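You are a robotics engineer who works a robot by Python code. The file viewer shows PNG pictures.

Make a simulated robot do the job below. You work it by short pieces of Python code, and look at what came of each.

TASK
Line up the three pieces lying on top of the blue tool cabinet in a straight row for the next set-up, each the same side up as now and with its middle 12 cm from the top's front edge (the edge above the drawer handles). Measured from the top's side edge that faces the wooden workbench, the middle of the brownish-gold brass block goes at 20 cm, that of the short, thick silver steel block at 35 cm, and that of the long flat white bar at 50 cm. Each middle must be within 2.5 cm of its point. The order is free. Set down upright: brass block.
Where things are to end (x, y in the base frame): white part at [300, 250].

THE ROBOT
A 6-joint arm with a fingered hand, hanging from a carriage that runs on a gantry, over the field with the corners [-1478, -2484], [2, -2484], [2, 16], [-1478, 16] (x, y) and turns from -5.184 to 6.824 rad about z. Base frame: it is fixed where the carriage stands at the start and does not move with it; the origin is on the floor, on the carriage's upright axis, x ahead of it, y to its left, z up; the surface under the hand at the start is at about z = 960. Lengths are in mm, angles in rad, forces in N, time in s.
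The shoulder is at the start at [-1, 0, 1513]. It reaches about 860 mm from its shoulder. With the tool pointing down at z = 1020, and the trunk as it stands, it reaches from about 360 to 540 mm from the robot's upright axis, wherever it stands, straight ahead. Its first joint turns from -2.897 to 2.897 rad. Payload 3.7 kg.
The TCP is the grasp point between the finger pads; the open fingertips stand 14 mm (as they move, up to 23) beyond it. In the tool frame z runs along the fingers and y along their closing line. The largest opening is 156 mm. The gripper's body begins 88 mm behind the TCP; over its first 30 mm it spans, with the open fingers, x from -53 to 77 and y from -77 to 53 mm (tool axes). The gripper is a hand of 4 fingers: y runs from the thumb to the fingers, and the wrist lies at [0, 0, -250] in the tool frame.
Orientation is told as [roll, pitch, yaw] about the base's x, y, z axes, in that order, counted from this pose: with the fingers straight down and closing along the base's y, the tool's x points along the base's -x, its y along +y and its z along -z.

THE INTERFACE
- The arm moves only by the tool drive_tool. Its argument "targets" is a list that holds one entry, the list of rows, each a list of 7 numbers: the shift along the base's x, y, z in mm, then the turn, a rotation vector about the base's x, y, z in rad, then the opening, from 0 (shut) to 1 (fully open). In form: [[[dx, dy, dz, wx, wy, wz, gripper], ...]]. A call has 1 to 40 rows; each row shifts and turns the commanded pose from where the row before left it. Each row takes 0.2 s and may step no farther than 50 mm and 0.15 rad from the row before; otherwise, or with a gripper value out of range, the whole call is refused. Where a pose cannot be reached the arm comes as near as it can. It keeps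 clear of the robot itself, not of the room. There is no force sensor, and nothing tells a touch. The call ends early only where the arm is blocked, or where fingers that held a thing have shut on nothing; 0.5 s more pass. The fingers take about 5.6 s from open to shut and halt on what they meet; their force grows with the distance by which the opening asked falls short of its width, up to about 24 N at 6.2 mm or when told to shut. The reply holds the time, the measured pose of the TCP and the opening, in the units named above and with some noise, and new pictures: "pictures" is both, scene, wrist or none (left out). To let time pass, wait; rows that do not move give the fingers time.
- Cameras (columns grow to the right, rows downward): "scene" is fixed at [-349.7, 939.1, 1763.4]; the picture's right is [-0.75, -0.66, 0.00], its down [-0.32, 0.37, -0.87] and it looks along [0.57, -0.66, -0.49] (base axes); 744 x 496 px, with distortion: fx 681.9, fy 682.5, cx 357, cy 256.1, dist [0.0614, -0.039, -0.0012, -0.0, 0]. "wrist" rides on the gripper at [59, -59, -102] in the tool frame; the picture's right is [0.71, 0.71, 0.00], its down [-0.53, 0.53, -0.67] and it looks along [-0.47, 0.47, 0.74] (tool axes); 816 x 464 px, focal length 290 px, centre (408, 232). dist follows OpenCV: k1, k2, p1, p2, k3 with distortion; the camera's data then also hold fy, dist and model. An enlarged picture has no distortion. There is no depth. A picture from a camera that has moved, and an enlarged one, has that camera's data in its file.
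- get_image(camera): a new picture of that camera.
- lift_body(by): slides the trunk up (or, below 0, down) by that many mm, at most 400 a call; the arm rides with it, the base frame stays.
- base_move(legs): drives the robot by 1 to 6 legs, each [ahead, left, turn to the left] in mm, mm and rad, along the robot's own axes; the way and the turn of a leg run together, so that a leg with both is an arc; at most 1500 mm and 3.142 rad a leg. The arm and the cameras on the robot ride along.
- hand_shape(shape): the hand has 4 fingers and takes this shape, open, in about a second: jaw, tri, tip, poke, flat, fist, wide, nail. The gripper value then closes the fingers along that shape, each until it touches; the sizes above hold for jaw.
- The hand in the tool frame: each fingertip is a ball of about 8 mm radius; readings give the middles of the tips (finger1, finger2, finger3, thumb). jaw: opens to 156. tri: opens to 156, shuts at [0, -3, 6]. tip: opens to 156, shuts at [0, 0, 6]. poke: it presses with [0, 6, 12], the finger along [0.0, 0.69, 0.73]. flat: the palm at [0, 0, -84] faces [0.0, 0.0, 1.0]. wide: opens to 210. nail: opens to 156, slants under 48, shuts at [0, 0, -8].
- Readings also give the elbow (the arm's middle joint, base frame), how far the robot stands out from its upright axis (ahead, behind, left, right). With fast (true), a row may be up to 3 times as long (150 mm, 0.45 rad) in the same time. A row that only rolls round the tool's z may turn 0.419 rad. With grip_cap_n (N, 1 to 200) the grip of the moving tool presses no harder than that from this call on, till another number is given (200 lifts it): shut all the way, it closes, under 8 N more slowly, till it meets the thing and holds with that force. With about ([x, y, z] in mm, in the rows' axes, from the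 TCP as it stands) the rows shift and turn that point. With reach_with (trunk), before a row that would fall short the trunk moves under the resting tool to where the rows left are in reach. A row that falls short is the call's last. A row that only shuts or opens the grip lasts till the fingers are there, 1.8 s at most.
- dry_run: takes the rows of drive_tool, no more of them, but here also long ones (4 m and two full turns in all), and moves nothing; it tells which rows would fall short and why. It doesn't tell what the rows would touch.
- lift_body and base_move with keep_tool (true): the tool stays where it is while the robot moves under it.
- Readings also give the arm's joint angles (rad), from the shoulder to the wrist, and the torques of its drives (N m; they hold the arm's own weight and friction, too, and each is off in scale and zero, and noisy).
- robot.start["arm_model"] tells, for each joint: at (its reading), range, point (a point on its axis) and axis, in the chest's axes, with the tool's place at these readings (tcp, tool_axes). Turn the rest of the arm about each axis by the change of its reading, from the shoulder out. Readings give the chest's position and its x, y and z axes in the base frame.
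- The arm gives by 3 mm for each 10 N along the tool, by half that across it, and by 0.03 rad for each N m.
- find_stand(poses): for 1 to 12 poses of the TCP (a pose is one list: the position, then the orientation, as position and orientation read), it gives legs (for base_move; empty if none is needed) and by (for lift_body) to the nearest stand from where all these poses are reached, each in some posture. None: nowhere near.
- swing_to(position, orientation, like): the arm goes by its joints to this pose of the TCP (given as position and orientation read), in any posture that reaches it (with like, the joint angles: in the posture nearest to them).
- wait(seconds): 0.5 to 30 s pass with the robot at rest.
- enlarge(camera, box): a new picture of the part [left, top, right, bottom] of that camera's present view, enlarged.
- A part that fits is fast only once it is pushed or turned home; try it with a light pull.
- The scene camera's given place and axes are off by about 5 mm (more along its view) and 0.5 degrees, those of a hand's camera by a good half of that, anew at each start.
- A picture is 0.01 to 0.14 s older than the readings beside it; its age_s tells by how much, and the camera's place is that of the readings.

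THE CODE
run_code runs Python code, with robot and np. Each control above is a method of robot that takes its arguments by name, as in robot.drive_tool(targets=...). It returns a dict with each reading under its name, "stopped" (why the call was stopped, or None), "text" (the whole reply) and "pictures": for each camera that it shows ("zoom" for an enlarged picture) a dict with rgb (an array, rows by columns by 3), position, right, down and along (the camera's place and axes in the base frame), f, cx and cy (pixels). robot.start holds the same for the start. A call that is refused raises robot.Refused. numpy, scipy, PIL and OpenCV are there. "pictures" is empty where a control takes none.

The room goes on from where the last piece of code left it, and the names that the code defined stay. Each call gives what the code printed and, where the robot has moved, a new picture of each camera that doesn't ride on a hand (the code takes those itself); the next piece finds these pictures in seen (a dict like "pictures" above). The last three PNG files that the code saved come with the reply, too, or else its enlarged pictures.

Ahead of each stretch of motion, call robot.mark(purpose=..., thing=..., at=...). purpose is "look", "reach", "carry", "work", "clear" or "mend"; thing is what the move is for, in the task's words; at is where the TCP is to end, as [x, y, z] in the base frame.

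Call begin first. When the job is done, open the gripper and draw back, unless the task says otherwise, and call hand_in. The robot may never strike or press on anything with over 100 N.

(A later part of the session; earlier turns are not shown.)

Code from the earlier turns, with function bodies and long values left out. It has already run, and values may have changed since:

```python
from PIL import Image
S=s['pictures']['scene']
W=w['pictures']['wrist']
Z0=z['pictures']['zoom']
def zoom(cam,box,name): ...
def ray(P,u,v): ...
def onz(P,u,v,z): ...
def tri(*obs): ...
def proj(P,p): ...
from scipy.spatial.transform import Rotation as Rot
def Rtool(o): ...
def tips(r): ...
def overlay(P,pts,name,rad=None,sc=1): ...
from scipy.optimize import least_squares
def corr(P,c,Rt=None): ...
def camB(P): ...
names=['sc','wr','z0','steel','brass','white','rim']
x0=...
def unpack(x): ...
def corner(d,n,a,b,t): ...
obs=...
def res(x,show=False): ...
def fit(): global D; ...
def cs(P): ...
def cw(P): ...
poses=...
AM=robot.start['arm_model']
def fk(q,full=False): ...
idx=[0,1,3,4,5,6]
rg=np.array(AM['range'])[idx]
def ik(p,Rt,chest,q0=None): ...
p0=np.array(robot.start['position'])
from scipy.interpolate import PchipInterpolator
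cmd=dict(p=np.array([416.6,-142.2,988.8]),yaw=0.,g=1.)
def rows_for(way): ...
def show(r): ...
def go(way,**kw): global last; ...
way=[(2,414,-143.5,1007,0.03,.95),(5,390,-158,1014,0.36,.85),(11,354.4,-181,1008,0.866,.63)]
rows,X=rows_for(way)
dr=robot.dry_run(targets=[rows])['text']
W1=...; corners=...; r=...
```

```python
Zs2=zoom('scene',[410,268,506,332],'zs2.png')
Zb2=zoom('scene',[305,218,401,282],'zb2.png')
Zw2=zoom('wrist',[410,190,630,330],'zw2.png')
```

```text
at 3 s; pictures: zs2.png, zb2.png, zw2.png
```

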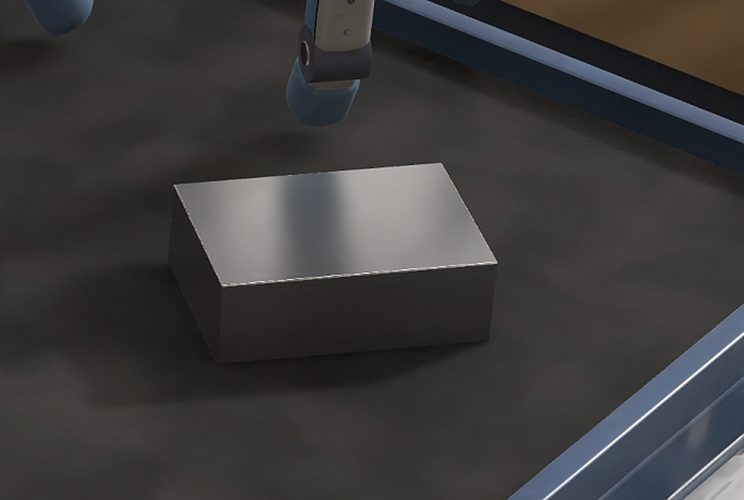

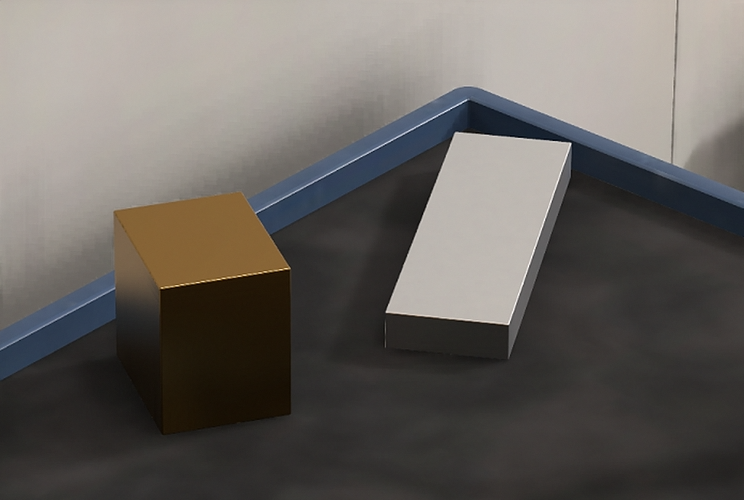

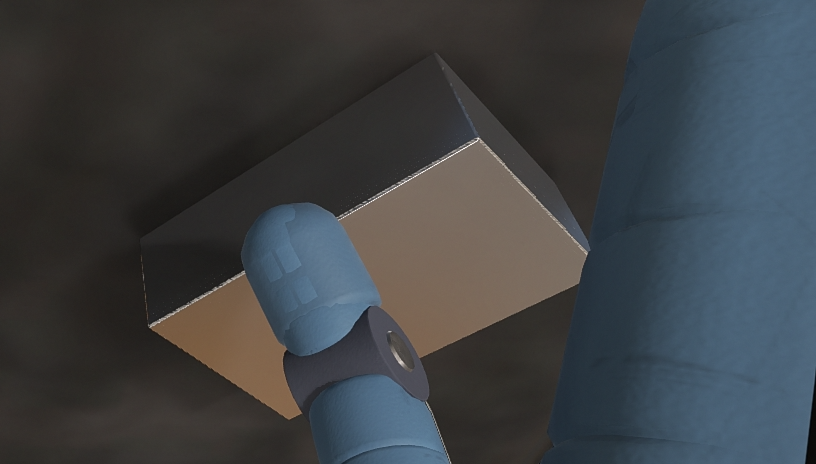

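```python
names.append('steel2');x0['steel2']=np.array([280,-125,0.86,76,50,25.])
T1=tips(r)
obs+=[('sc',Zs2,('steel2',1,-1,1),174,185,2),('sc',Zs2,('steel2',-1,-1,1),442,163,2),('sc',Zs2,('steel2',-1,1,1),497,263,2),('sc',Zs2,('steel2',1,1,1),222,286,2),
('sc',Zs2,('steel2',1,1,0),218,363,3),('sc',Zs2,('steel2',-1,1,0),489,340,2),
('wr',Zw2,('steel2',1,-1,1),149,326,4),('wr',Zw2,('steel2',-1,-1,1),478,138,4),('wr',Zw2,('steel2',1,1,1),290,419,4),('wr',Zw2,('steel2',-1,-1,0),435,52,4),('wr',Zw2,('steel2',1,-1,0),140,238,4),
('wr',W1,('rim',-1,-1,1),804.5,67,2),('wr',W1,('brass',-1,1,1),101,329.5,1.5),('wr',W1,('brass',1,1,1),101.5,352,1.5),('wr',W1,('brass',1,-1,1),11.5,332,2),('wr',W1,('brass',-1,-1,1),2,304.5,2),('wr',W1,('white',-1,1,1),93,239,1.5)]
fit()
print([corner(D,'rim',a,b,1) for a in(-1,1) for b in(-1,1)])
```

```text
sc ('brass', 1, 1, 1) [ 5.7  40.45]
sc ('brass', 1, -1, 1) [-2.7  17.08]
sc ('brass', -1, -1, 1) [ -5.72 -29.94]
sc ('brass', -1, 1, 1) [ 3.18 -7.72]
sc ('brass', -1, -1, 0) [ -6.02 -20.69]
sc ('brass', -1, 1, 0) [2.89 5.16]
sc ('white', 1, 1, 1) [-0.85 -3.98]
sc ('white', 1, -1, 1) [-1.42 -4.16]
sc ('white', -1, 1, 0) [0.59 2.71]
sc ('white', -1, -1, 0) [-0.02  2.96]
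sc ('steel', 1, -1, 0) [ 0.41 -4.07]
sc ('steel', 1, 1, 0) [ 0.54 -3.89]
sc ('rim', 1, 1, 1) [-3.27 -4.24]
wr ('brass', -1, -1, 1) [-26.28   4.92]
wr ('brass', -1, -1, 0) [-21.18  -4.03]
wr ('brass', -1, 1, 1) [9.19 1.38]
wr ('brass', -1, 1, 0) [ 8.86 -6.45]
wr ('white', 1, 1, 1) [ 2.15 -3.23]
wr ('rim', 1, -1, 1) [ 6.66 -3.12]
sc [ 502.31 -142.81  983.19] [ 8.1  -2.78]
sc [416.01 -56.61 983.03] [ 4.98 -2.64]
sc [ 330.41 -142.21  982.91] [ 3.89 -0.47]
wr [ 502.31 -142.81  983.19] [-1.61 -3.41]
wr [416.01 -56.61 983.03] [ 0.53 -2.6 ]
wr [ 416.71 -228.51  983.07] [ -2.58 -13.37]
wr [ 330.41 -142.21  982.91] [10.81 -7.74]
sc ('steel2', 1, 1, 0) [-1.64  4.02]
sc ('steel2', -1, 1, 0) [-0.59  2.48]
wr ('rim', -1, -1, 1) [ 4.53 -3.54]
wr ('brass', -1, 1, 1) [-1.91 24.56]
wr ('brass', 1, 1, 1) [-38.28  -1.84]
wr ('brass', 1, -1, 1) [ 17.48 -12.45]
wr ('brass', -1, -1, 1) [69.11 20.25]
wr ('white', -1, 1, 1) [-2.67 -2.48]
sc [ 0.326  1.412 11.983 -0.003  0.007 -0.011] +- [3.229 2.016 5.549 0.001 0.002 0.002]
wr [-7.297  0.461  3.458 -0.015  0.013 -0.005] +- [0.746 0.705 0.738 0.003 0.003 0.002]
z0 [959.463] +- [0.782]
steel [ 357.939 -179.66     0.874   75.223   50.623   23.719] +- [0.558 0.584 0.007 0.533 0.546 0.462]
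brass [577.975 -52.956  -0.192  22.084  43.154  52.597] +- [0.873 0.862 0.011 0.572 0.513 0.437]
white [ 573.184 -173.886   -1.031  122.4     37.336   12.537] +- [0.914 0.692 0.005 0.816 0.476 0.403]
rim [411.405  87.982   0.009 439.047 661.313   9.777] +- [1.183 1.197 0.003 2.062 2.5   0.642]
steel2 [ 284.309 -109.903    0.889   75.397   48.868   26.025] +- [0.64  0.725 0.007 0.51  0.731 0.426]
1841.6086614142318
[array([ 194.99, -244.72,  969.24]), array([188.79, 416.57, 969.24]), array([ 634.02, -240.6 ,  969.24]), array([627.82, 420.68, 969.24])]
at 3 s; pictures: none, as the robot has not moved
```

```python
obs[-5:-1]=[('wr',W1,('brass',-1,-1,1),101,329.5,1.5),('wr',W1,('brass',-1,1,1),101.5,352,1.5),('wr',W1,('brass',1,1,1),11.5,332,2),('wr',W1,('brass',1,-1,1),2,304.5,2)]
fit()
print([corner(D,'rim',a,b,1) for a in(-1,1) for b in(-1,1)])
sx,sy,sth=D['steel2'][:3]
for z_ in (1008,1004,990,978): print(z_,*ik(np.array([sx,sy,z_]),Rtool([0,0,sth]),np.array([-1,0,1513])))
print(robot.dry_run(targets=[[[sx-354.4,sy+181,-2,0,0,0,.63],[0,0,-28,0,0,0,.63]]])['text'])
```

```text
wr [416.01 -56.61 983.03] [-2.89 -0.42]
sc [-1.469 -0.317  9.588 -0.003  0.011 -0.002] +- [3.235 2.016 5.559 0.001 0.002 0.002]
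wr [-3.8    1.207  0.418  0.002  0.003  0.004] +- [0.756 0.718 0.762 0.003 0.003 0.002]
z0 [960.469] +- [0.789]
steel [ 353.71  -179.645    0.864   75.229   50.655   24.341] +- [0.568 0.592 0.007 0.531 0.549 0.465]
brass [583.378 -64.092  -0.542  48.932  39.185  49.143] +- [0.884 0.865 0.009 0.665 0.487 0.437]
white [ 570.689 -177.807   -1.046  120.016   37.633   12.069] +- [0.91  0.696 0.005 0.814 0.477 0.404]
rim [411.833  85.145  -0.001 442.279 661.05    8.674] +- [1.193 1.192 0.003 2.082 2.504 0.652]
steel2 [ 282.284 -111.932    0.868   75.246   50.565   24.557] +- [0.646 0.724 0.007 0.507 0.738 0.428]
12.324896095543473
[array([ 190.39, -245.18,  969.14]), array([190.99, 415.87, 969.14]), array([ 632.67, -245.58,  969.14]), array([633.27, 415.47, 969.14])]
1008 [ 0.38  0.04  0.    1.97 -0.   -2.01 -2.82] 2.057740754094579
1004 [ 0.38  0.04  0.    1.96 -0.   -2.   -2.82] 8.947827842599744e-14
990 [ 0.38  0.03  0.    1.92 -0.   -1.95 -2.82] 1.716538766087124e-13
978 [ 0.38  0.02  0.    1.88 -0.   -1.91 -2.82] 2.5928884943252047e-13
every row is in reach
fingertips at the last pose, as now bent (base frame): [[244.0, -156.0, 972.0], [237.0, -74.0, 972.0], [319.0, -68.0, 972.0], [327.0, -151.0, 972.0]]
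at 3 s; pictures: scene
```

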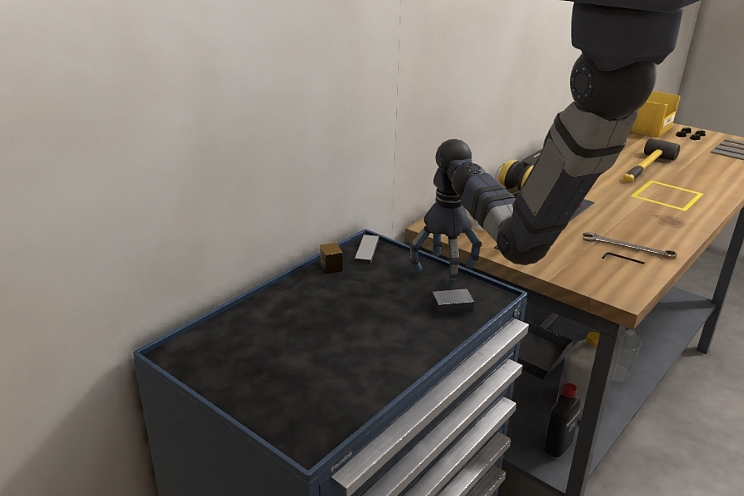

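```python
way=[(1,344,-171,1008,0.866,.63),(2,322,-150,1008,0.867,.63),(3,299,-128,1007,0.868,.63),(4,286,-115,1004.5,0.868,.63),(5,283,-112,1002,0.868,.63)]
rows,X=rows_for(way);dr=robot.dry_run(targets=[rows])['text'];print(dr)
if dr.startswith('every'):
    robot.mark(purpose='reach',thing='silver steel block',at=[282.5,-112,979])
    r=go(way,pictures='wrist');W2=r['pictures']['wrist']
    overlay(cw(W2),corners('steel2',(1,))+corners('brass')+corners('rim',(1,)),'o1.png',None,2)
    Z1=zoom('scene',[395,250,515,330],'z1.png');overlay(cs(Z1),tips(r),'z1.png',8)
```

```text
rows 5 max step 31.8 max turn 0.001
every row is in reach
fingertips at the last pose, as now bent (base frame): [[245.0, -156.0, 996.0], [238.0, -74.0, 996.0], [320.0, -68.0, 996.0], [328.0, -151.0, 996.0]]
rows 5 max step 31.8 max turn 0.001
time_s: 4.2
position: [281.7, -111.3, 1001.8]
orientation: [-0.006, -0.004, 0.866]
gripper_width: 98.0
shape: jaw
fingertips: [[57.2, -0.5, 5.5], [-0.1, 56.7, 6.0], [-56.8, -0.2, 5.7], [-0.2, -56.3, 5.7]]
joint angles: [0.375, 0.033, 0.0, 1.962, 0.005, -1.99, -2.817]
joint torques: [-0.82, 9.16, 0.4, 5.62, 0.02, 0.12, -0.13]
elbow: [40.7, -18.5, 1174.7]
joints allow a turn about the tool's z of: [5.76, -0.175]
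trunk travel left (down, up): [-580.0, 99.0]
robot x, y, heading: [-3.0, -1.2, 0.001]
stands out: [354.0, 94.0, 94.0, 225.0]
chest position: [-1.9, 0.8, 1512.9]
chest axes: [[1.0, 0.0, 0.0], [0.0, 1.0, 0.0], [0.0, 0.0, 1.0]]
at 4 s; pictures: scene, o1.png, z1.png
```

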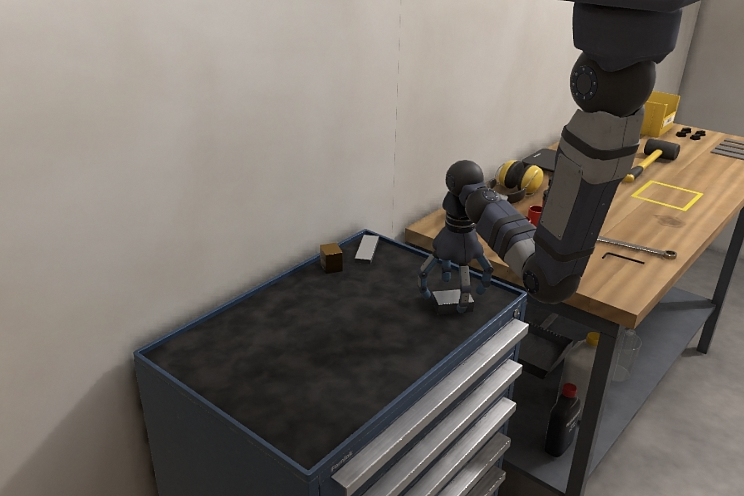

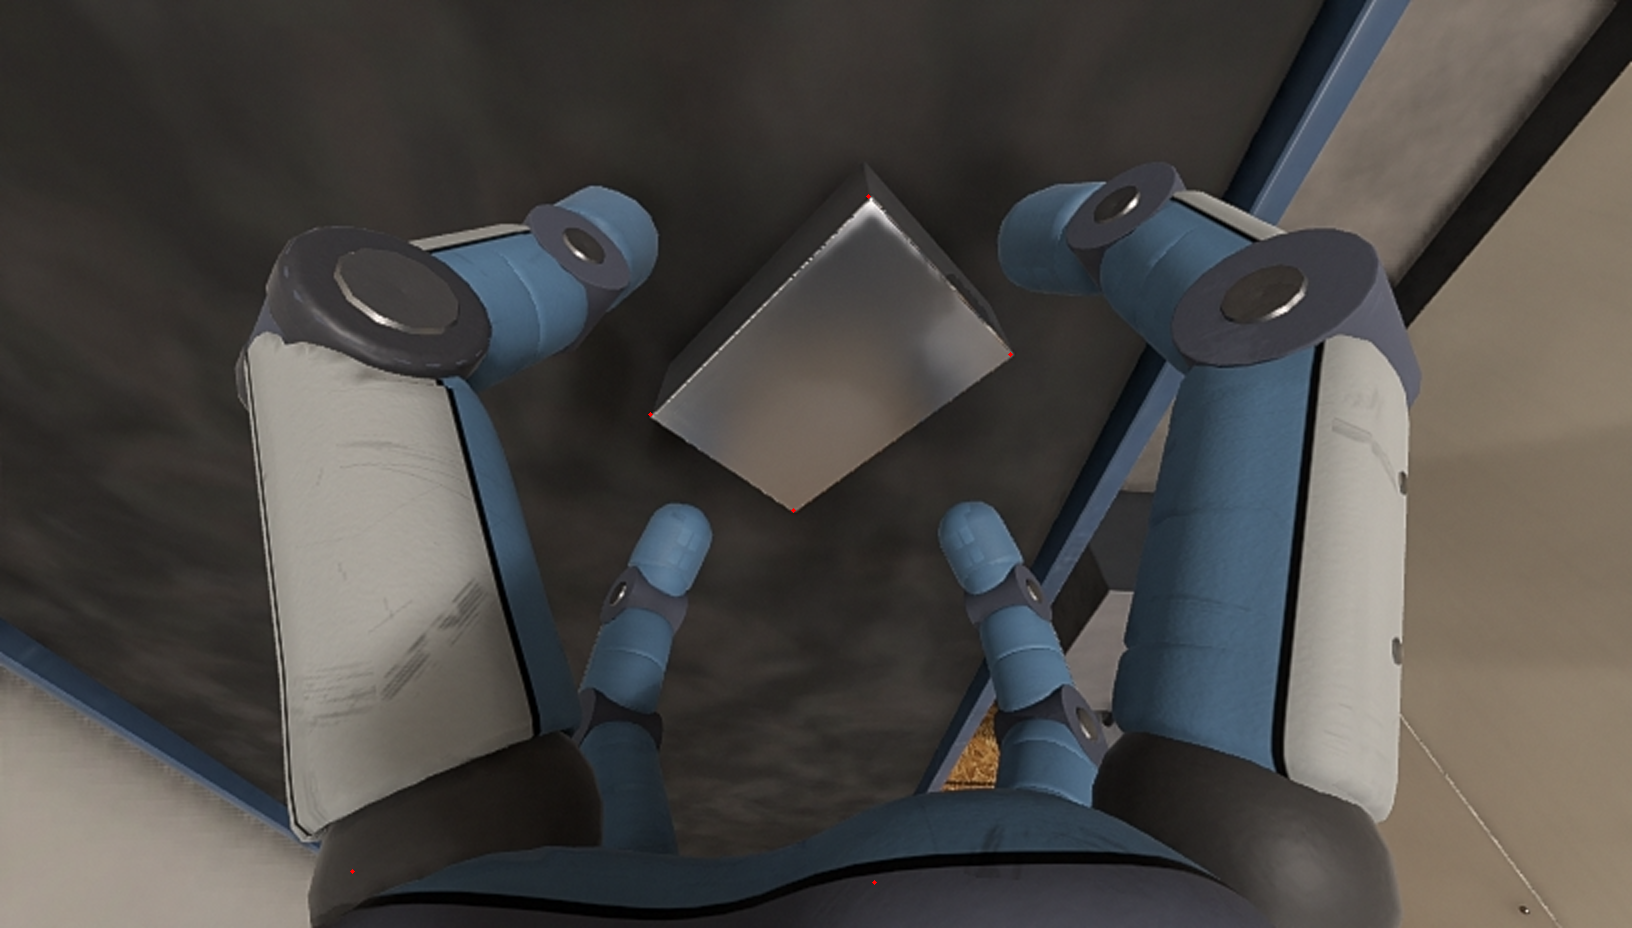

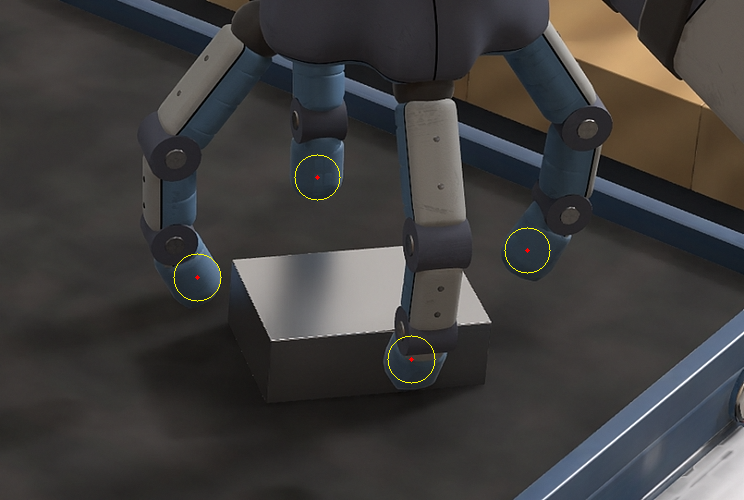

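```python
def go2(way,grips=(),pre=(),**kw):
    global last
    if pre: cmd['g']=pre[-1]
    rows,X=rows_for(way)
    rows=[[0,0,0,0,0,0,g] for g in pre]+rows+[[0,0,0,0,0,0,g] for g in grips]
    last=robot.drive_tool(targets=[rows],**kw)
    cmd.update(p=X[-1,:3].copy(),yaw=X[-1,3],g=rows[-1][6]); print(last['text']); return last
robot.mark(purpose='reach',thing='silver steel block',at=[282.5,-112,978])
r=go2([(1,283.3,-112.3,993,0.868,.62),(2,283.5,-112.4,983,0.868,.6),(3,283.5,-112.4,978,0.868,.57)],grips=(0,),pictures='wrist')
Image.fromarray(r['pictures']['wrist']['rgb']).save('w.png')
Z1=zoom('scene',[395,250,515,330],'z1.png')
```

```text
rows 3 max step 10.0 max turn 0.0
time_s: 7.5
position: [282.6, -112.1, 978.0]
orientation: [-0.004, -0.004, 0.866]
gripper_width: 56.3
shape: jaw
fingertips: [[42.8, 0.2, 6.3], [-0.2, 29.8, 5.0], [-43.5, 0.7, 5.1], [0.4, -30.9, 4.3]]
joint angles: [0.377, 0.019, 0.0, 1.883, 0.009, -1.899, -2.822]
joint torques: [-1.0, 8.85, 0.35, 6.67, -0.15, 0.08, -0.07]
elbow: [38.0, -17.1, 1173.6]
joints allow a turn about the tool's z of: [5.76, -0.175]
trunk travel left (down, up): [-580.0, 99.0]
robot x, y, heading: [-3.0, -1.2, 0.001]
stands out: [346.0, 94.0, 94.0, 226.0]
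chest position: [-1.9, 0.8, 1512.9]
chest axes: [[1.0, 0.0, 0.0], [0.0, 1.0, 0.0], [0.0, 0.0, 1.0]]
at 8 s; pictures: scene, w.png, z1.png
```

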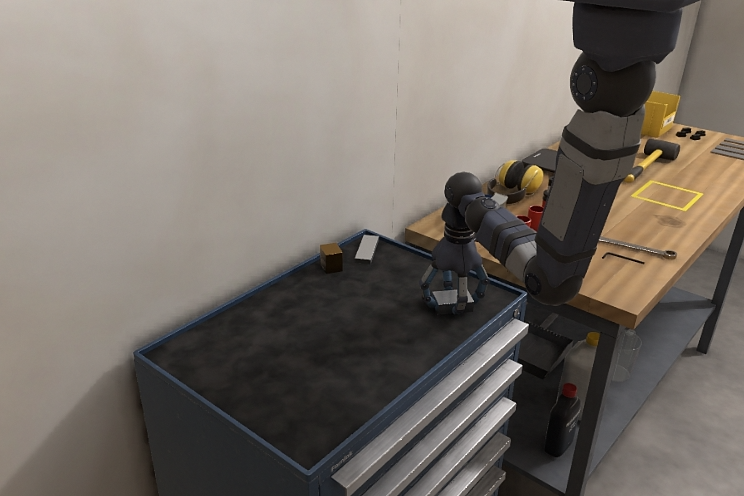

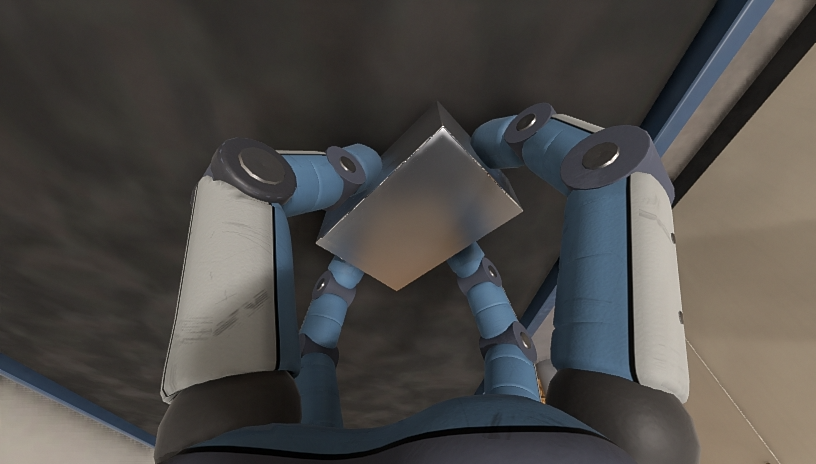

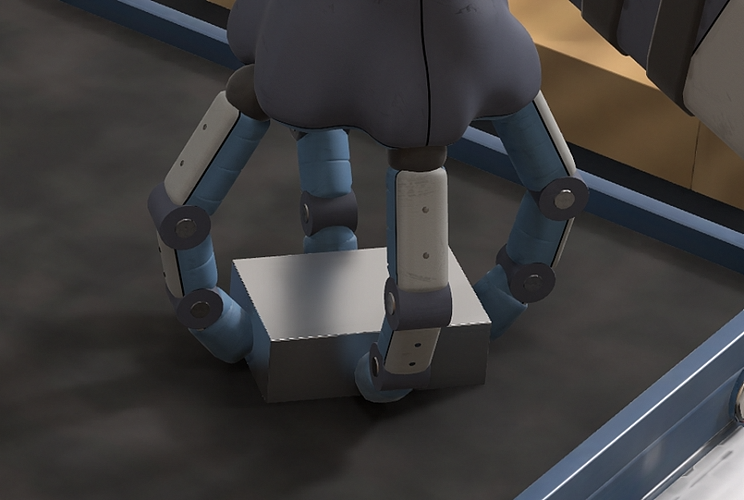

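```python
way=[(1,283.5,-112.4,984,0.868,0),(2,284.5,-110,993,0.86,0),(3,289,-97,998,0.80,0),(7,303,0,1000,0.40,0),(11,302.5,88,995,0.03,0),(12,302,94,989,0.0,0),(13,302,95,982.5,0,0),(15,302,95,978,0,0)]
rows,X=rows_for(way);dr=robot.dry_run(targets=[rows])['text'];print(dr)
if dr.startswith('every'):
    robot.mark(purpose='carry',thing='silver steel block',at=[301,95,978])
    r=go2(way,pictures='wrist')
    Image.fromarray(r['pictures']['wrist']['rgb']).save('w.png')
    u,v=proj(cs(S),[301,95,985]);Z1=zoom('scene',[int(u-60),int(v-40),int(u+60),int(v+40)],'z1.png')
```

```text
rows 15 max step 27.1 max turn 0.109
every row is in reach
fingertips at the last pose, as now bent (base frame): [[258.0, 95.0, 972.0], [301.0, 125.0, 973.0], [344.0, 95.0, 973.0], [301.0, 65.0, 973.0]]
rows 15 max step 27.1 max turn 0.109
time_s: 11.1
position: [300.8, 94.7, 978.3]
orientation: [-0.001, -0.004, 0.0]
gripper_width: 56.5
shape: jaw
fingertips: [[42.8, 0.2, 6.3], [0.0, 30.1, 6.2], [-42.1, -0.2, 6.0], [0.4, -30.9, 4.3]]
joint angles: [-0.304, 0.054, 0.0, 1.845, -0.003, -1.894, -1.264]
joint torques: [-0.94, 11.92, 0.33, 7.68, -0.03, 0.15, -0.11]
elbow: [48.7, 14.8, 1175.5]
joints allow a turn about the tool's z of: [4.189, -1.745]
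trunk travel left (down, up): [-580.0, 99.0]
robot x, y, heading: [-3.0, -1.2, 0.001]
stands out: [380.0, 94.0, 166.0, 94.0]
chest position: [-2.0, 0.7, 1512.9]
chest axes: [[1.0, 0.0, -0.0002], [0.0, 1.0, -0.0001], [0.0002, 0.0001, 1.0]]
at 11 s; pictures: scene, w.png, z1.png
```

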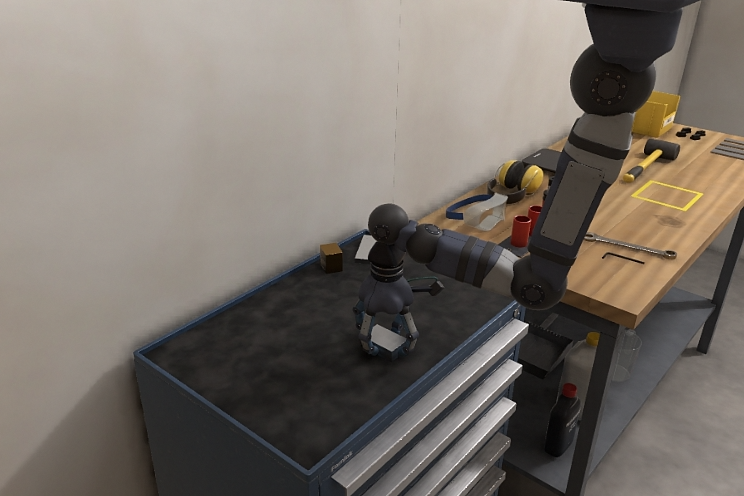

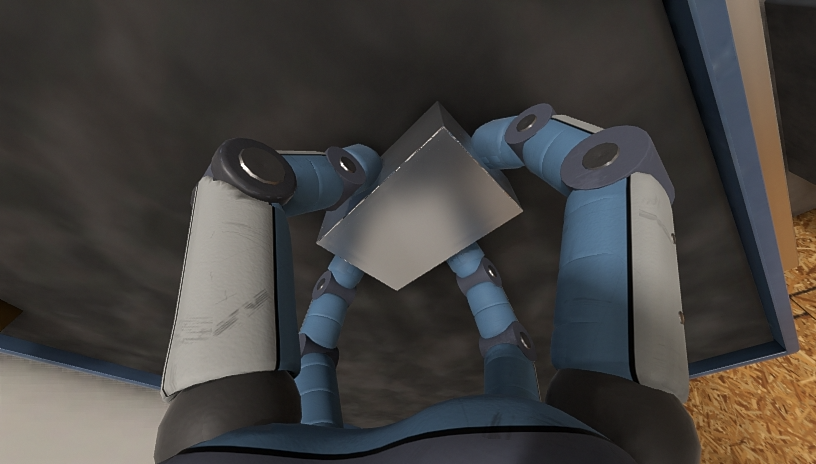

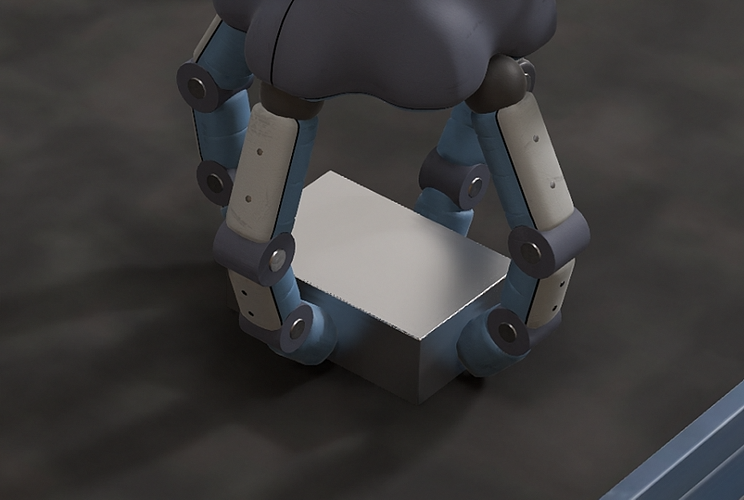

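```python
o1,d1=ray(cs(Z0),362.5,10); o2,d2=ray(cw(W),0,96); t=np.linalg.solve(np.stack([d1[:2],-d2[:2]],1),(o2-o1)[:2]); print('seam',o2+d2*t[1])
for h in (1513,1380): print(h,*ik(np.array([553,-47,1030]),Rtool([0,0,-.542]),np.array([-1,0,h])))
print(*ik(np.array([584,-64,994]),Rtool([0,0,-.542]),np.array([-1,0,1380])))
wayA=[(1,302,95,987,0,.58),(2,302.5,95,998,0,.58),(3,305,94,1004.5,0,.58)]
wayB=[(1,320,85.5,1006,-0.03,.57),(2,352,67,1008,-0.10,.55),(5,470,0,1026,-0.37,.49),(7,536,-37.5,1031,-0.51,.46),(8,553,-47,1031,-0.542,.46)]
save=dict(cmd);cmd['g']=.58
ra,Xa=rows_for(wayA);cmd.update(p=Xa[-1,:3]);rb,Xb=rows_for(wayB);cmd.update(save)
dr=robot.dry_run(targets=[ra+rb])['text'];print(dr)
if dr.startswith('every'):
    robot.mark(purpose='clear',thing='silver steel block',at=[305,94,1004.5])
    r=go2(wayA,pre=(.58,))
    if not r['stopped'] and r['position'][2]>1002.5 and r['gripper_width']>85:
        robot.mark(purpose='reach',thing='brass block',at=[583.5,-64,994])
        r=go2(wayB,pictures='wrist');W3=r['pictures']['wrist']
        overlay(cw(W3),corners('white',(1,))+corners('brass')+corners('rim',(1,)),'o1.png',None,2)
```

```text
seam [ 662.44 -394.87  825.1 ]
1513 [ 0.08  0.94  0.    0.53 -0.   -1.47 -1.11] 5.265001514928099e-13
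1380 [ 0.08  0.95  0.    1.01 -0.   -1.96 -1.11] 1.6415477494441943e-13
[ 0.11  1.13  0.    0.5   0.   -1.62 -1.14] 5.112606465650459e-13
rows 3 max step 11.0 max turn 0.0
rows 8 max step 47.9 max turn 0.096
every row is in reach
fingertips at the last pose, as now bent (base frame): [[516.0, -25.0, 1025.0], [568.0, -21.0, 1025.0], [588.0, -69.0, 1025.0], [537.0, -73.0, 1026.0]]
rows 3 max step 11.0 max turn 0.0
time_s: 13.4
position: [303.5, 93.6, 1004.8]
orientation: [-0.001, -0.006, 0.0]
gripper_width: 90.3
shape: jaw
fingertips: [[54.0, -0.4, 5.6], [0.5, 53.8, 5.6], [-53.6, -0.1, 6.3], [-0.9, -53.1, 5.5]]
joint angles: [-0.3, 0.08, 0.0, 1.915, -0.002, -1.99, -1.269]
joint torques: [-1.12, 9.46, 0.42, 5.81, -0.13, 0.01, -0.05]
elbow: [55.6, 18.9, 1175.2]
joints allow a turn about the tool's z of: [4.189, -1.745]
trunk travel left (down, up): [-580.0, 99.0]
robot x, y, heading: [-3.0, -1.2, 0.001]
stands out: [388.0, 94.0, 176.0, 94.0]
chest position: [-1.9, 0.8, 1512.9]
chest axes: [[1.0, 0.0, 0.0], [0.0, 1.0, 0.0], [0.0, 0.0, 1.0]]
rows 8 max step 47.9 max turn 0.096
time_s: 15.5
position: [553.7, -46.4, 1029.4]
orientation: [0.001, -0.003, -0.545]
gripper_width: 71.3
shape: jaw
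fingertips: [[44.1, -0.3, 6.7], [0.2, 44.0, 6.8], [-44.3, -0.2, 6.7], [0.9, -43.8, 7.3]]
joint angles: [0.084, 0.946, 0.0, 0.522, 0.012, -1.466, -1.122]
joint torques: [-1.27, 20.54, 0.49, 6.0, -0.06, 0.02, -0.1]
elbow: [294.4, -25.1, 1341.0]
joints allow a turn about the tool's z of: [4.189, -1.92]
trunk travel left (down, up): [-580.0, 99.0]
robot x, y, heading: [-3.0, -1.2, 0.001]
stands out: [627.0, 94.0, 94.0, 120.0]
chest position: [-1.9, 0.9, 1512.9]
chest axes: [[1.0, 0.0, 0.0], [0.0, 1.0, 0.0001], [0.0, -0.0001, 1.0]]
at 15 s; pictures: scene, o1.png
```

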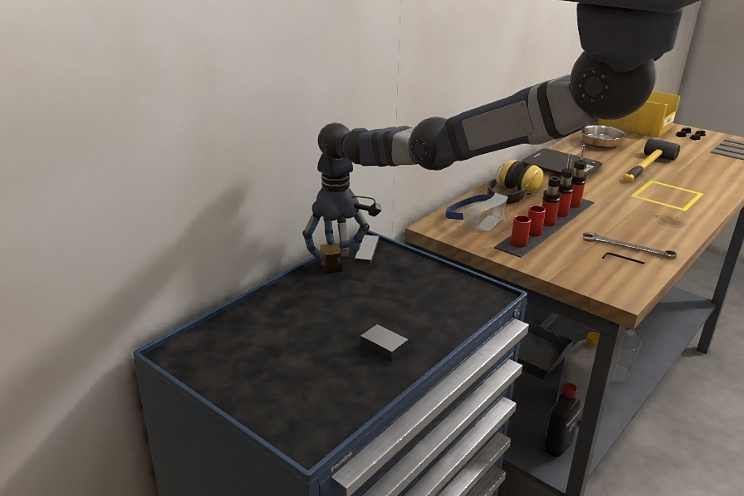

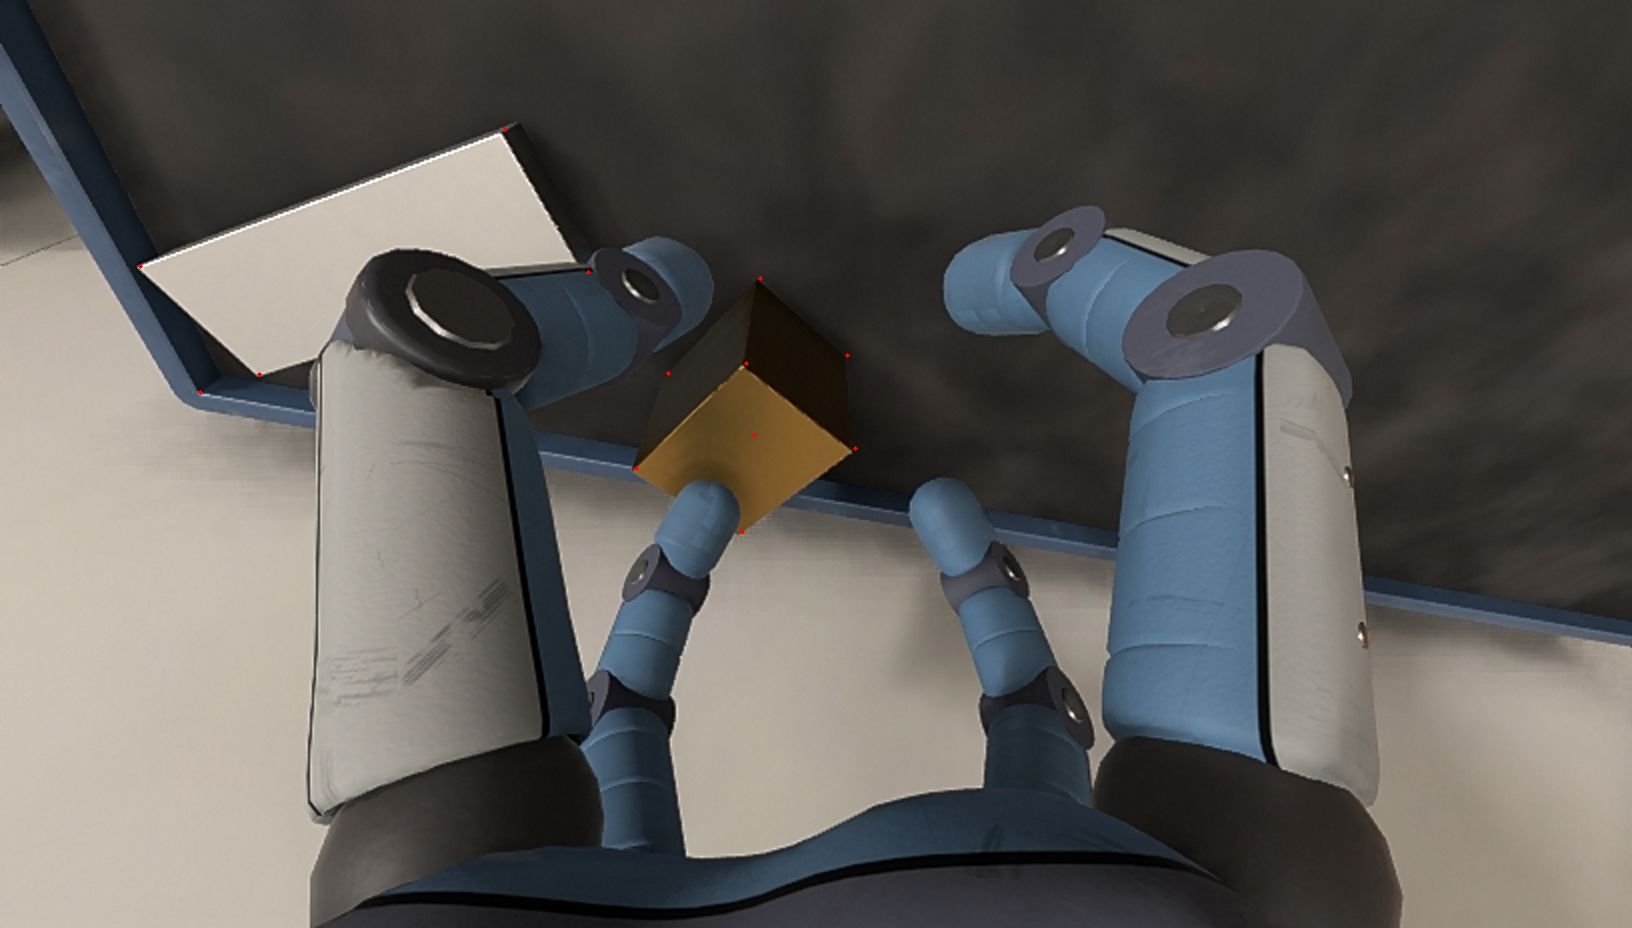

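```python
way=[(2,561,-52,1043,-0.542,.46)]
rows,X=rows_for(way);dr=robot.dry_run(targets=[rows])['text'];print(dr)
for h in (1513,1380): print(h,*ik(np.array([561,-52,1043]),Rtool([0,0,-.542]),np.array([-1,0,h])))
if dr.startswith('every'):
    robot.mark(purpose='reach',thing='brass block',at=[584,-64.5,994])
    r=go2(way)
    r=robot.lift_body(by=-133,keep_tool=True);print(r['text'])
    W4=robot.get_image(camera='wrist')['pictures']['wrist']
    overlay(cw(W4),corners('white',(1,))+corners('brass')+corners('rim',(1,)),'o1.png',None,2)
    u,v=proj(cs(S),[301,95,975]);Zs3=zoom('scene',[int(u-48),int(v-32),int(u+48),int(v+32)],'z1.png')
```

```text
rows 2 max step 7.6 max turn 0.0
every row is in reach
fingertips at the last pose, as now bent (base frame): [[523.0, -29.0, 1037.0], [583.0, -14.0, 1037.0], [598.0, -75.0, 1037.0], [538.0, -90.0, 1036.0]]
1513 [ 0.09  1.    0.    0.45 -0.   -1.45 -1.12] 2.374762410086113e-13
1380 [ 0.09  1.    0.    0.95 -0.   -1.95 -1.12] 1.0590866992942435e-13
rows 2 max step 7.6 max turn 0.0
time_s: 16.4
position: [561.7, -51.8, 1041.3]
orientation: [-0.001, -0.003, -0.543]
gripper_width: 71.3
shape: jaw
fingertips: [[44.1, -0.3, 6.7], [0.2, 44.0, 6.8], [-44.3, -0.2, 6.7], [0.9, -43.8, 7.3]]
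joint angles: [0.089, 0.998, 0.0, 0.454, 0.019, -1.452, -1.134]
joint torques: [-0.66, 21.17, 0.38, 5.62, -0.11, 0.18, -0.11]
elbow: [305.1, -26.6, 1359.3]
joints allow a turn about the tool's z of: [4.189, -1.92]
trunk travel left (down, up): [-580.0, 99.0]
robot x, y, heading: [-3.0, -1.2, 0.001]
stands out: [634.0, 94.0, 94.0, 125.0]
chest position: [-1.9, 0.8, 1512.9]
chest axes: [[1.0, 0.0, 0.0], [0.0, 1.0, 0.0], [0.0, 0.0, 1.0]]
time_s: 18.9
position: [561.0, -52.2, 1042.8]
orientation: [0.001, -0.003, -0.543]
gripper_width: 71.3
shape: jaw
fingertips: [[44.1, -0.3, 6.7], [0.2, 44.0, 6.8], [-44.3, -0.2, 6.7], [0.9, -43.8, 7.3]]
joint angles: [0.087, 0.969, 0.0, 0.572, 0.04, -1.539, -1.154]
joint torques: [-0.87, 21.21, 0.35, 5.98, -0.08, 0.1, -0.09]
elbow: [296.7, -25.6, 1340.3]
out of reach, approached as far as the arm can: row 1
trunk travel left (down, up): [-567.0, 112.0]
robot x, y, heading: [-3.0, -1.2, 0.001]
stands out: [634.0, 94.0, 94.0, 125.0]
chest position: [-1.5, -1.1, 1500.7]
chest axes: [[1.0, 0.0, 0.0], [0.0, 1.0, 0.0], [0.0, 0.0, 1.0]]
at 19 s; pictures: scene, o1.png, z1.png
```

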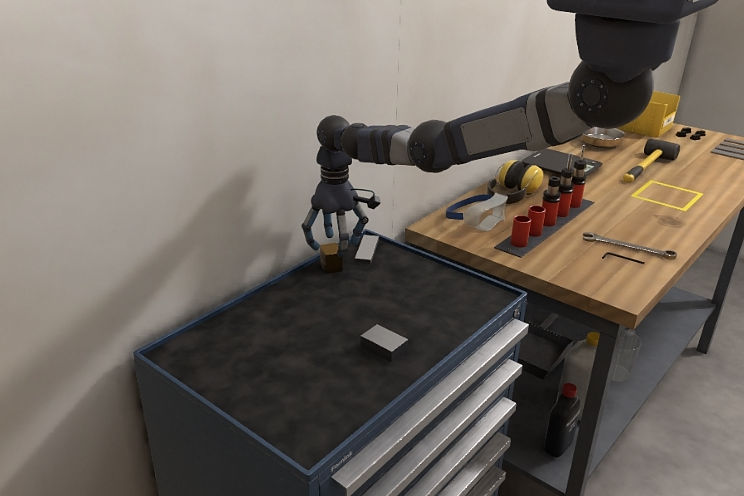

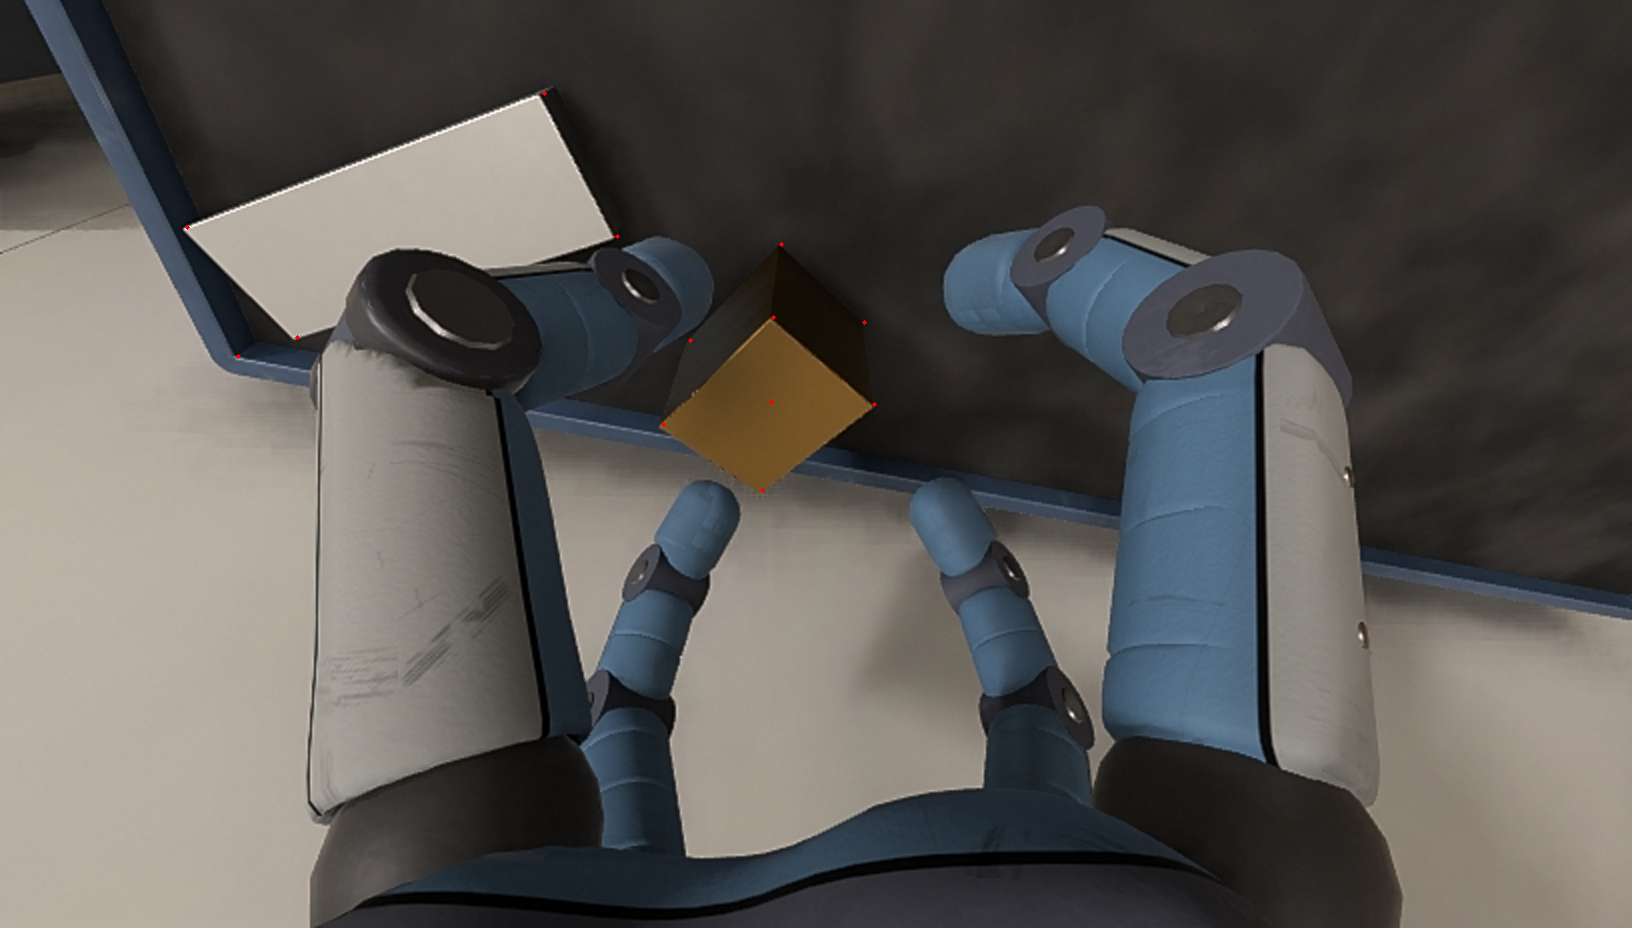

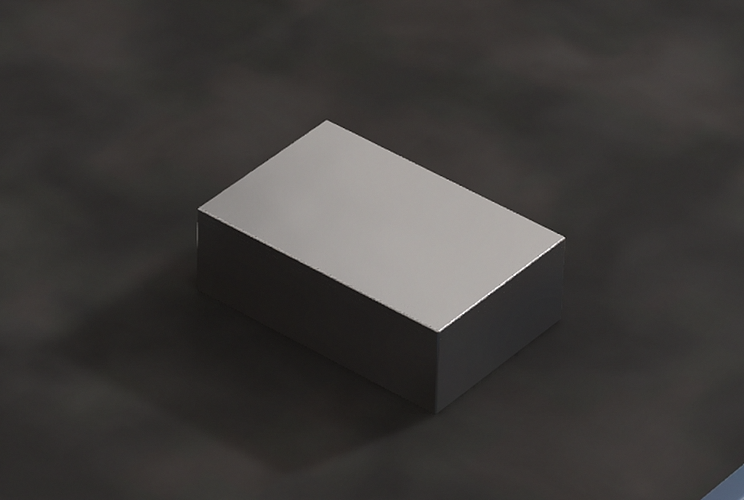

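```python
print([onz(cs(Zs3),*uv,985) for uv in((327,120),(566,238),(439,331),(198,209))])
way=[(2,581,-63,1036,-0.542,.46),(3,584,-64.5,1026,-0.542,.45),(6,584,-64.5,995,-0.542,.42)]
rows,X=rows_for(way)
print(robot.dry_run(targets=[rows])['text'])
try: print(robot.dry_run(targets=[rows],reach_with='trunk')['text'])
except Exception as e: print(e)
print(robot.dry_run(targets=[[[5,-3,25,0,0,0,.46]]*4])['text'])
```

```text
[array([338.72,  69.41, 985.  ]), array([263.04,  69.66, 985.  ]), array([263.56, 119.43, 985.  ]), array([338.74, 119.85, 985.  ])]
rows 6 max step 14.5 max turn 0.0
would fall short: row 1, 2, 3, 4, 5, 6 (row 1: the arm is stretched; short by 5.0 mm and 0.0 rad; the last pose is in reach with the trunk moved by -100.0 mm; with reach_with the robot looks for a place from which the rows are in reach)
fingertips at the last pose, as now bent (base frame): [[546.0, -42.0, 989.0], [606.0, -27.0, 989.0], [621.0, -87.0, 989.0], [561.0, -102.0, 988.0]]
would fall short: row 1, 2, 3, 4, 5, 6 (row 1: the arm is stretched; short by 5.0 mm and 0.0 rad; the last pose is in reach with the trunk moved by -100.0 mm; with reach_with the robot looks for a place from which the rows are in reach)
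fingertips at the last pose, as now bent (base frame): [[546.0, -42.0, 989.0], [606.0, -27.0, 989.0], [621.0, -87.0, 989.0], [561.0, -102.0, 988.0]]
every row is in reach
fingertips at the last pose, as now bent (base frame): [[543.0, -41.0, 1137.0], [603.0, -26.0, 1137.0], [618.0, -87.0, 1137.0], [558.0, -102.0, 1136.0]]
at 19 s; pictures: scene
```

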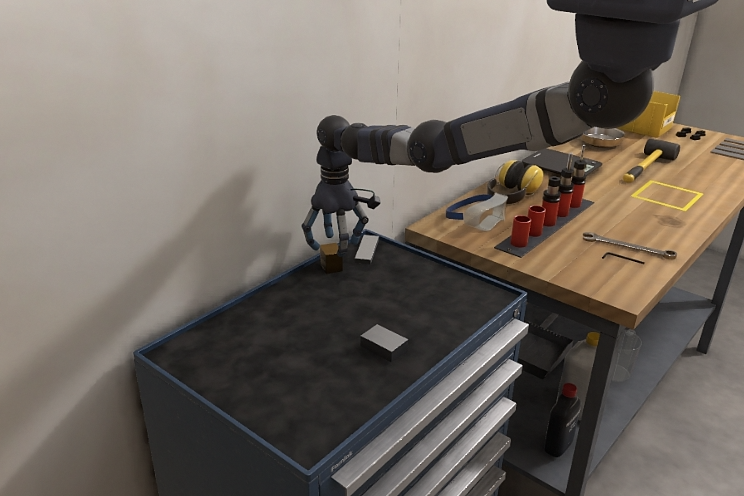

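```python
robot.mark(purpose='reach',thing='brass block',at=[584,-64.5,994])
r=robot.lift_body(by=-120,keep_tool=True);print(r['text'])
print(robot.dry_run(targets=[rows])['text'])
```

```text
time_s: 21.6
position: [561.1, -52.3, 1043.3]
orientation: [-0.001, -0.003, -0.543]
gripper_width: 71.3
shape: jaw
fingertips: [[44.1, -0.3, 6.7], [0.2, 44.0, 6.8], [-44.3, -0.2, 6.7], [0.9, -43.8, 7.3]]
joint angles: [-0.026, 1.312, 0.0, 0.258, 1.136, -1.567, -2.136]
joint torques: [-0.84, 22.14, 0.36, 5.72, -0.16, 0.16, -0.04]
elbow: [335.4, 9.3, 1328.8]
trunk travel left (down, up): [-447.0, 232.0]
robot x, y, heading: [-3.0, -1.2, 0.001]
stands out: [634.0, 94.0, 94.0, 125.0]
chest position: [-0.6, 0.1, 1382.2]
chest axes: [[1.0, 0.0, -0.0001], [0.0, 1.0, 0.0], [0.0001, 0.0, 1.0]]
every row is in reach
fingertips at the last pose, as now bent (base frame): [[546.0, -42.0, 989.0], [606.0, -27.0, 989.0], [621.0, -87.0, 989.0], [561.0, -102.0, 988.0]]
at 22 s; pictures: scene
```

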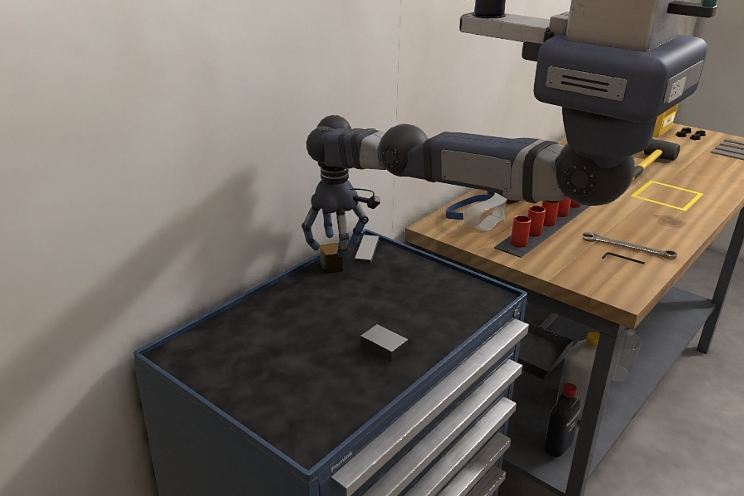

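```python
def sim(X,r):
    q=np.array(r['joint angles']);ch=np.array(r['chest position'])
    for x in X:
        q,e=ik(x[:3],Rtool([0,0,x[3]]),ch,q);print(x[:4],q,round(e,2))
way=[(2,576,-60,1040,-0.542,.46),(4,583.5,-64.2,1031,-0.542,.46),(5,584,-64.5,1026,-0.542,.46)]
rows,X=rows_for(way);sim(X,r);dr=robot.dry_run(targets=[rows])['text'];print(dr)
if dr.startswith('every'):
    robot.mark(purpose='reach',thing='brass block',at=[584,-64.5,995])
    r=go2(way,pictures='wrist');W5=r['pictures']['wrist']
    overlay(cw(W5),corners('white',(1,))+corners('brass')+corners('rim',(1,)),'o1.png',None,2)
```

```text
rows 5 max step 9.8 max turn 0.0
[ 561.    -52.   1043.     -0.54] [-0.03  1.31  0.    0.26  1.14 -1.57 -2.14] 0.0
[ 569.59  -56.55 1042.06   -0.54] [-0.01  1.31  0.    0.26  0.98 -1.57 -2.  ] 0.0
[ 576.    -60.   1040.     -0.54] [ 0.01  1.3   0.    0.27  0.85 -1.57 -1.89] 0.0
[ 580.8   -62.67 1036.13   -0.54] [ 0.02  1.29  0.    0.28  0.73 -1.57 -1.78] 0.0
[ 583.5   -64.2  1031.     -0.54] [ 0.04  1.27  0.    0.3   0.64 -1.57 -1.7 ] 0.0
[ 584.    -64.5  1026.     -0.54] [ 0.04  1.26  0.    0.31  0.6  -1.57 -1.67] 0.0
every row is in reach
fingertips at the last pose, as now bent (base frame): [[546.0, -42.0, 1020.0], [606.0, -27.0, 1020.0], [621.0, -87.0, 1020.0], [561.0, -102.0, 1019.0]]
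rows 5 max step 9.8 max turn 0.0
time_s: 23.0
position: [583.8, -64.0, 1027.2]
orientation: [-0.001, -0.003, -0.543]
gripper_width: 71.3
shape: jaw
fingertips: [[44.1, -0.3, 6.7], [0.2, 44.0, 6.8], [-44.3, -0.2, 6.7], [0.9, -43.8, 7.3]]
joint angles: [0.038, 1.264, 0.0, 0.304, 0.614, -1.566, -1.679]
joint torques: [-0.73, 22.21, 0.42, 5.95, 0.03, 0.04, -0.13]
elbow: [332.0, -15.1, 1310.9]
joints allow a turn about the tool's z of: [4.712, -1.222]
trunk travel left (down, up): [-447.0, 232.0]
robot x, y, heading: [-3.0, -1.2, 0.001]
stands out: [657.0, 94.0, 94.0, 138.0]
chest position: [-0.6, 0.1, 1382.2]
chest axes: [[1.0, 0.0, 0.0], [0.0, 1.0, 0.0], [0.0, 0.0, 1.0]]
at 23 s; pictures: scene, o1.png
```

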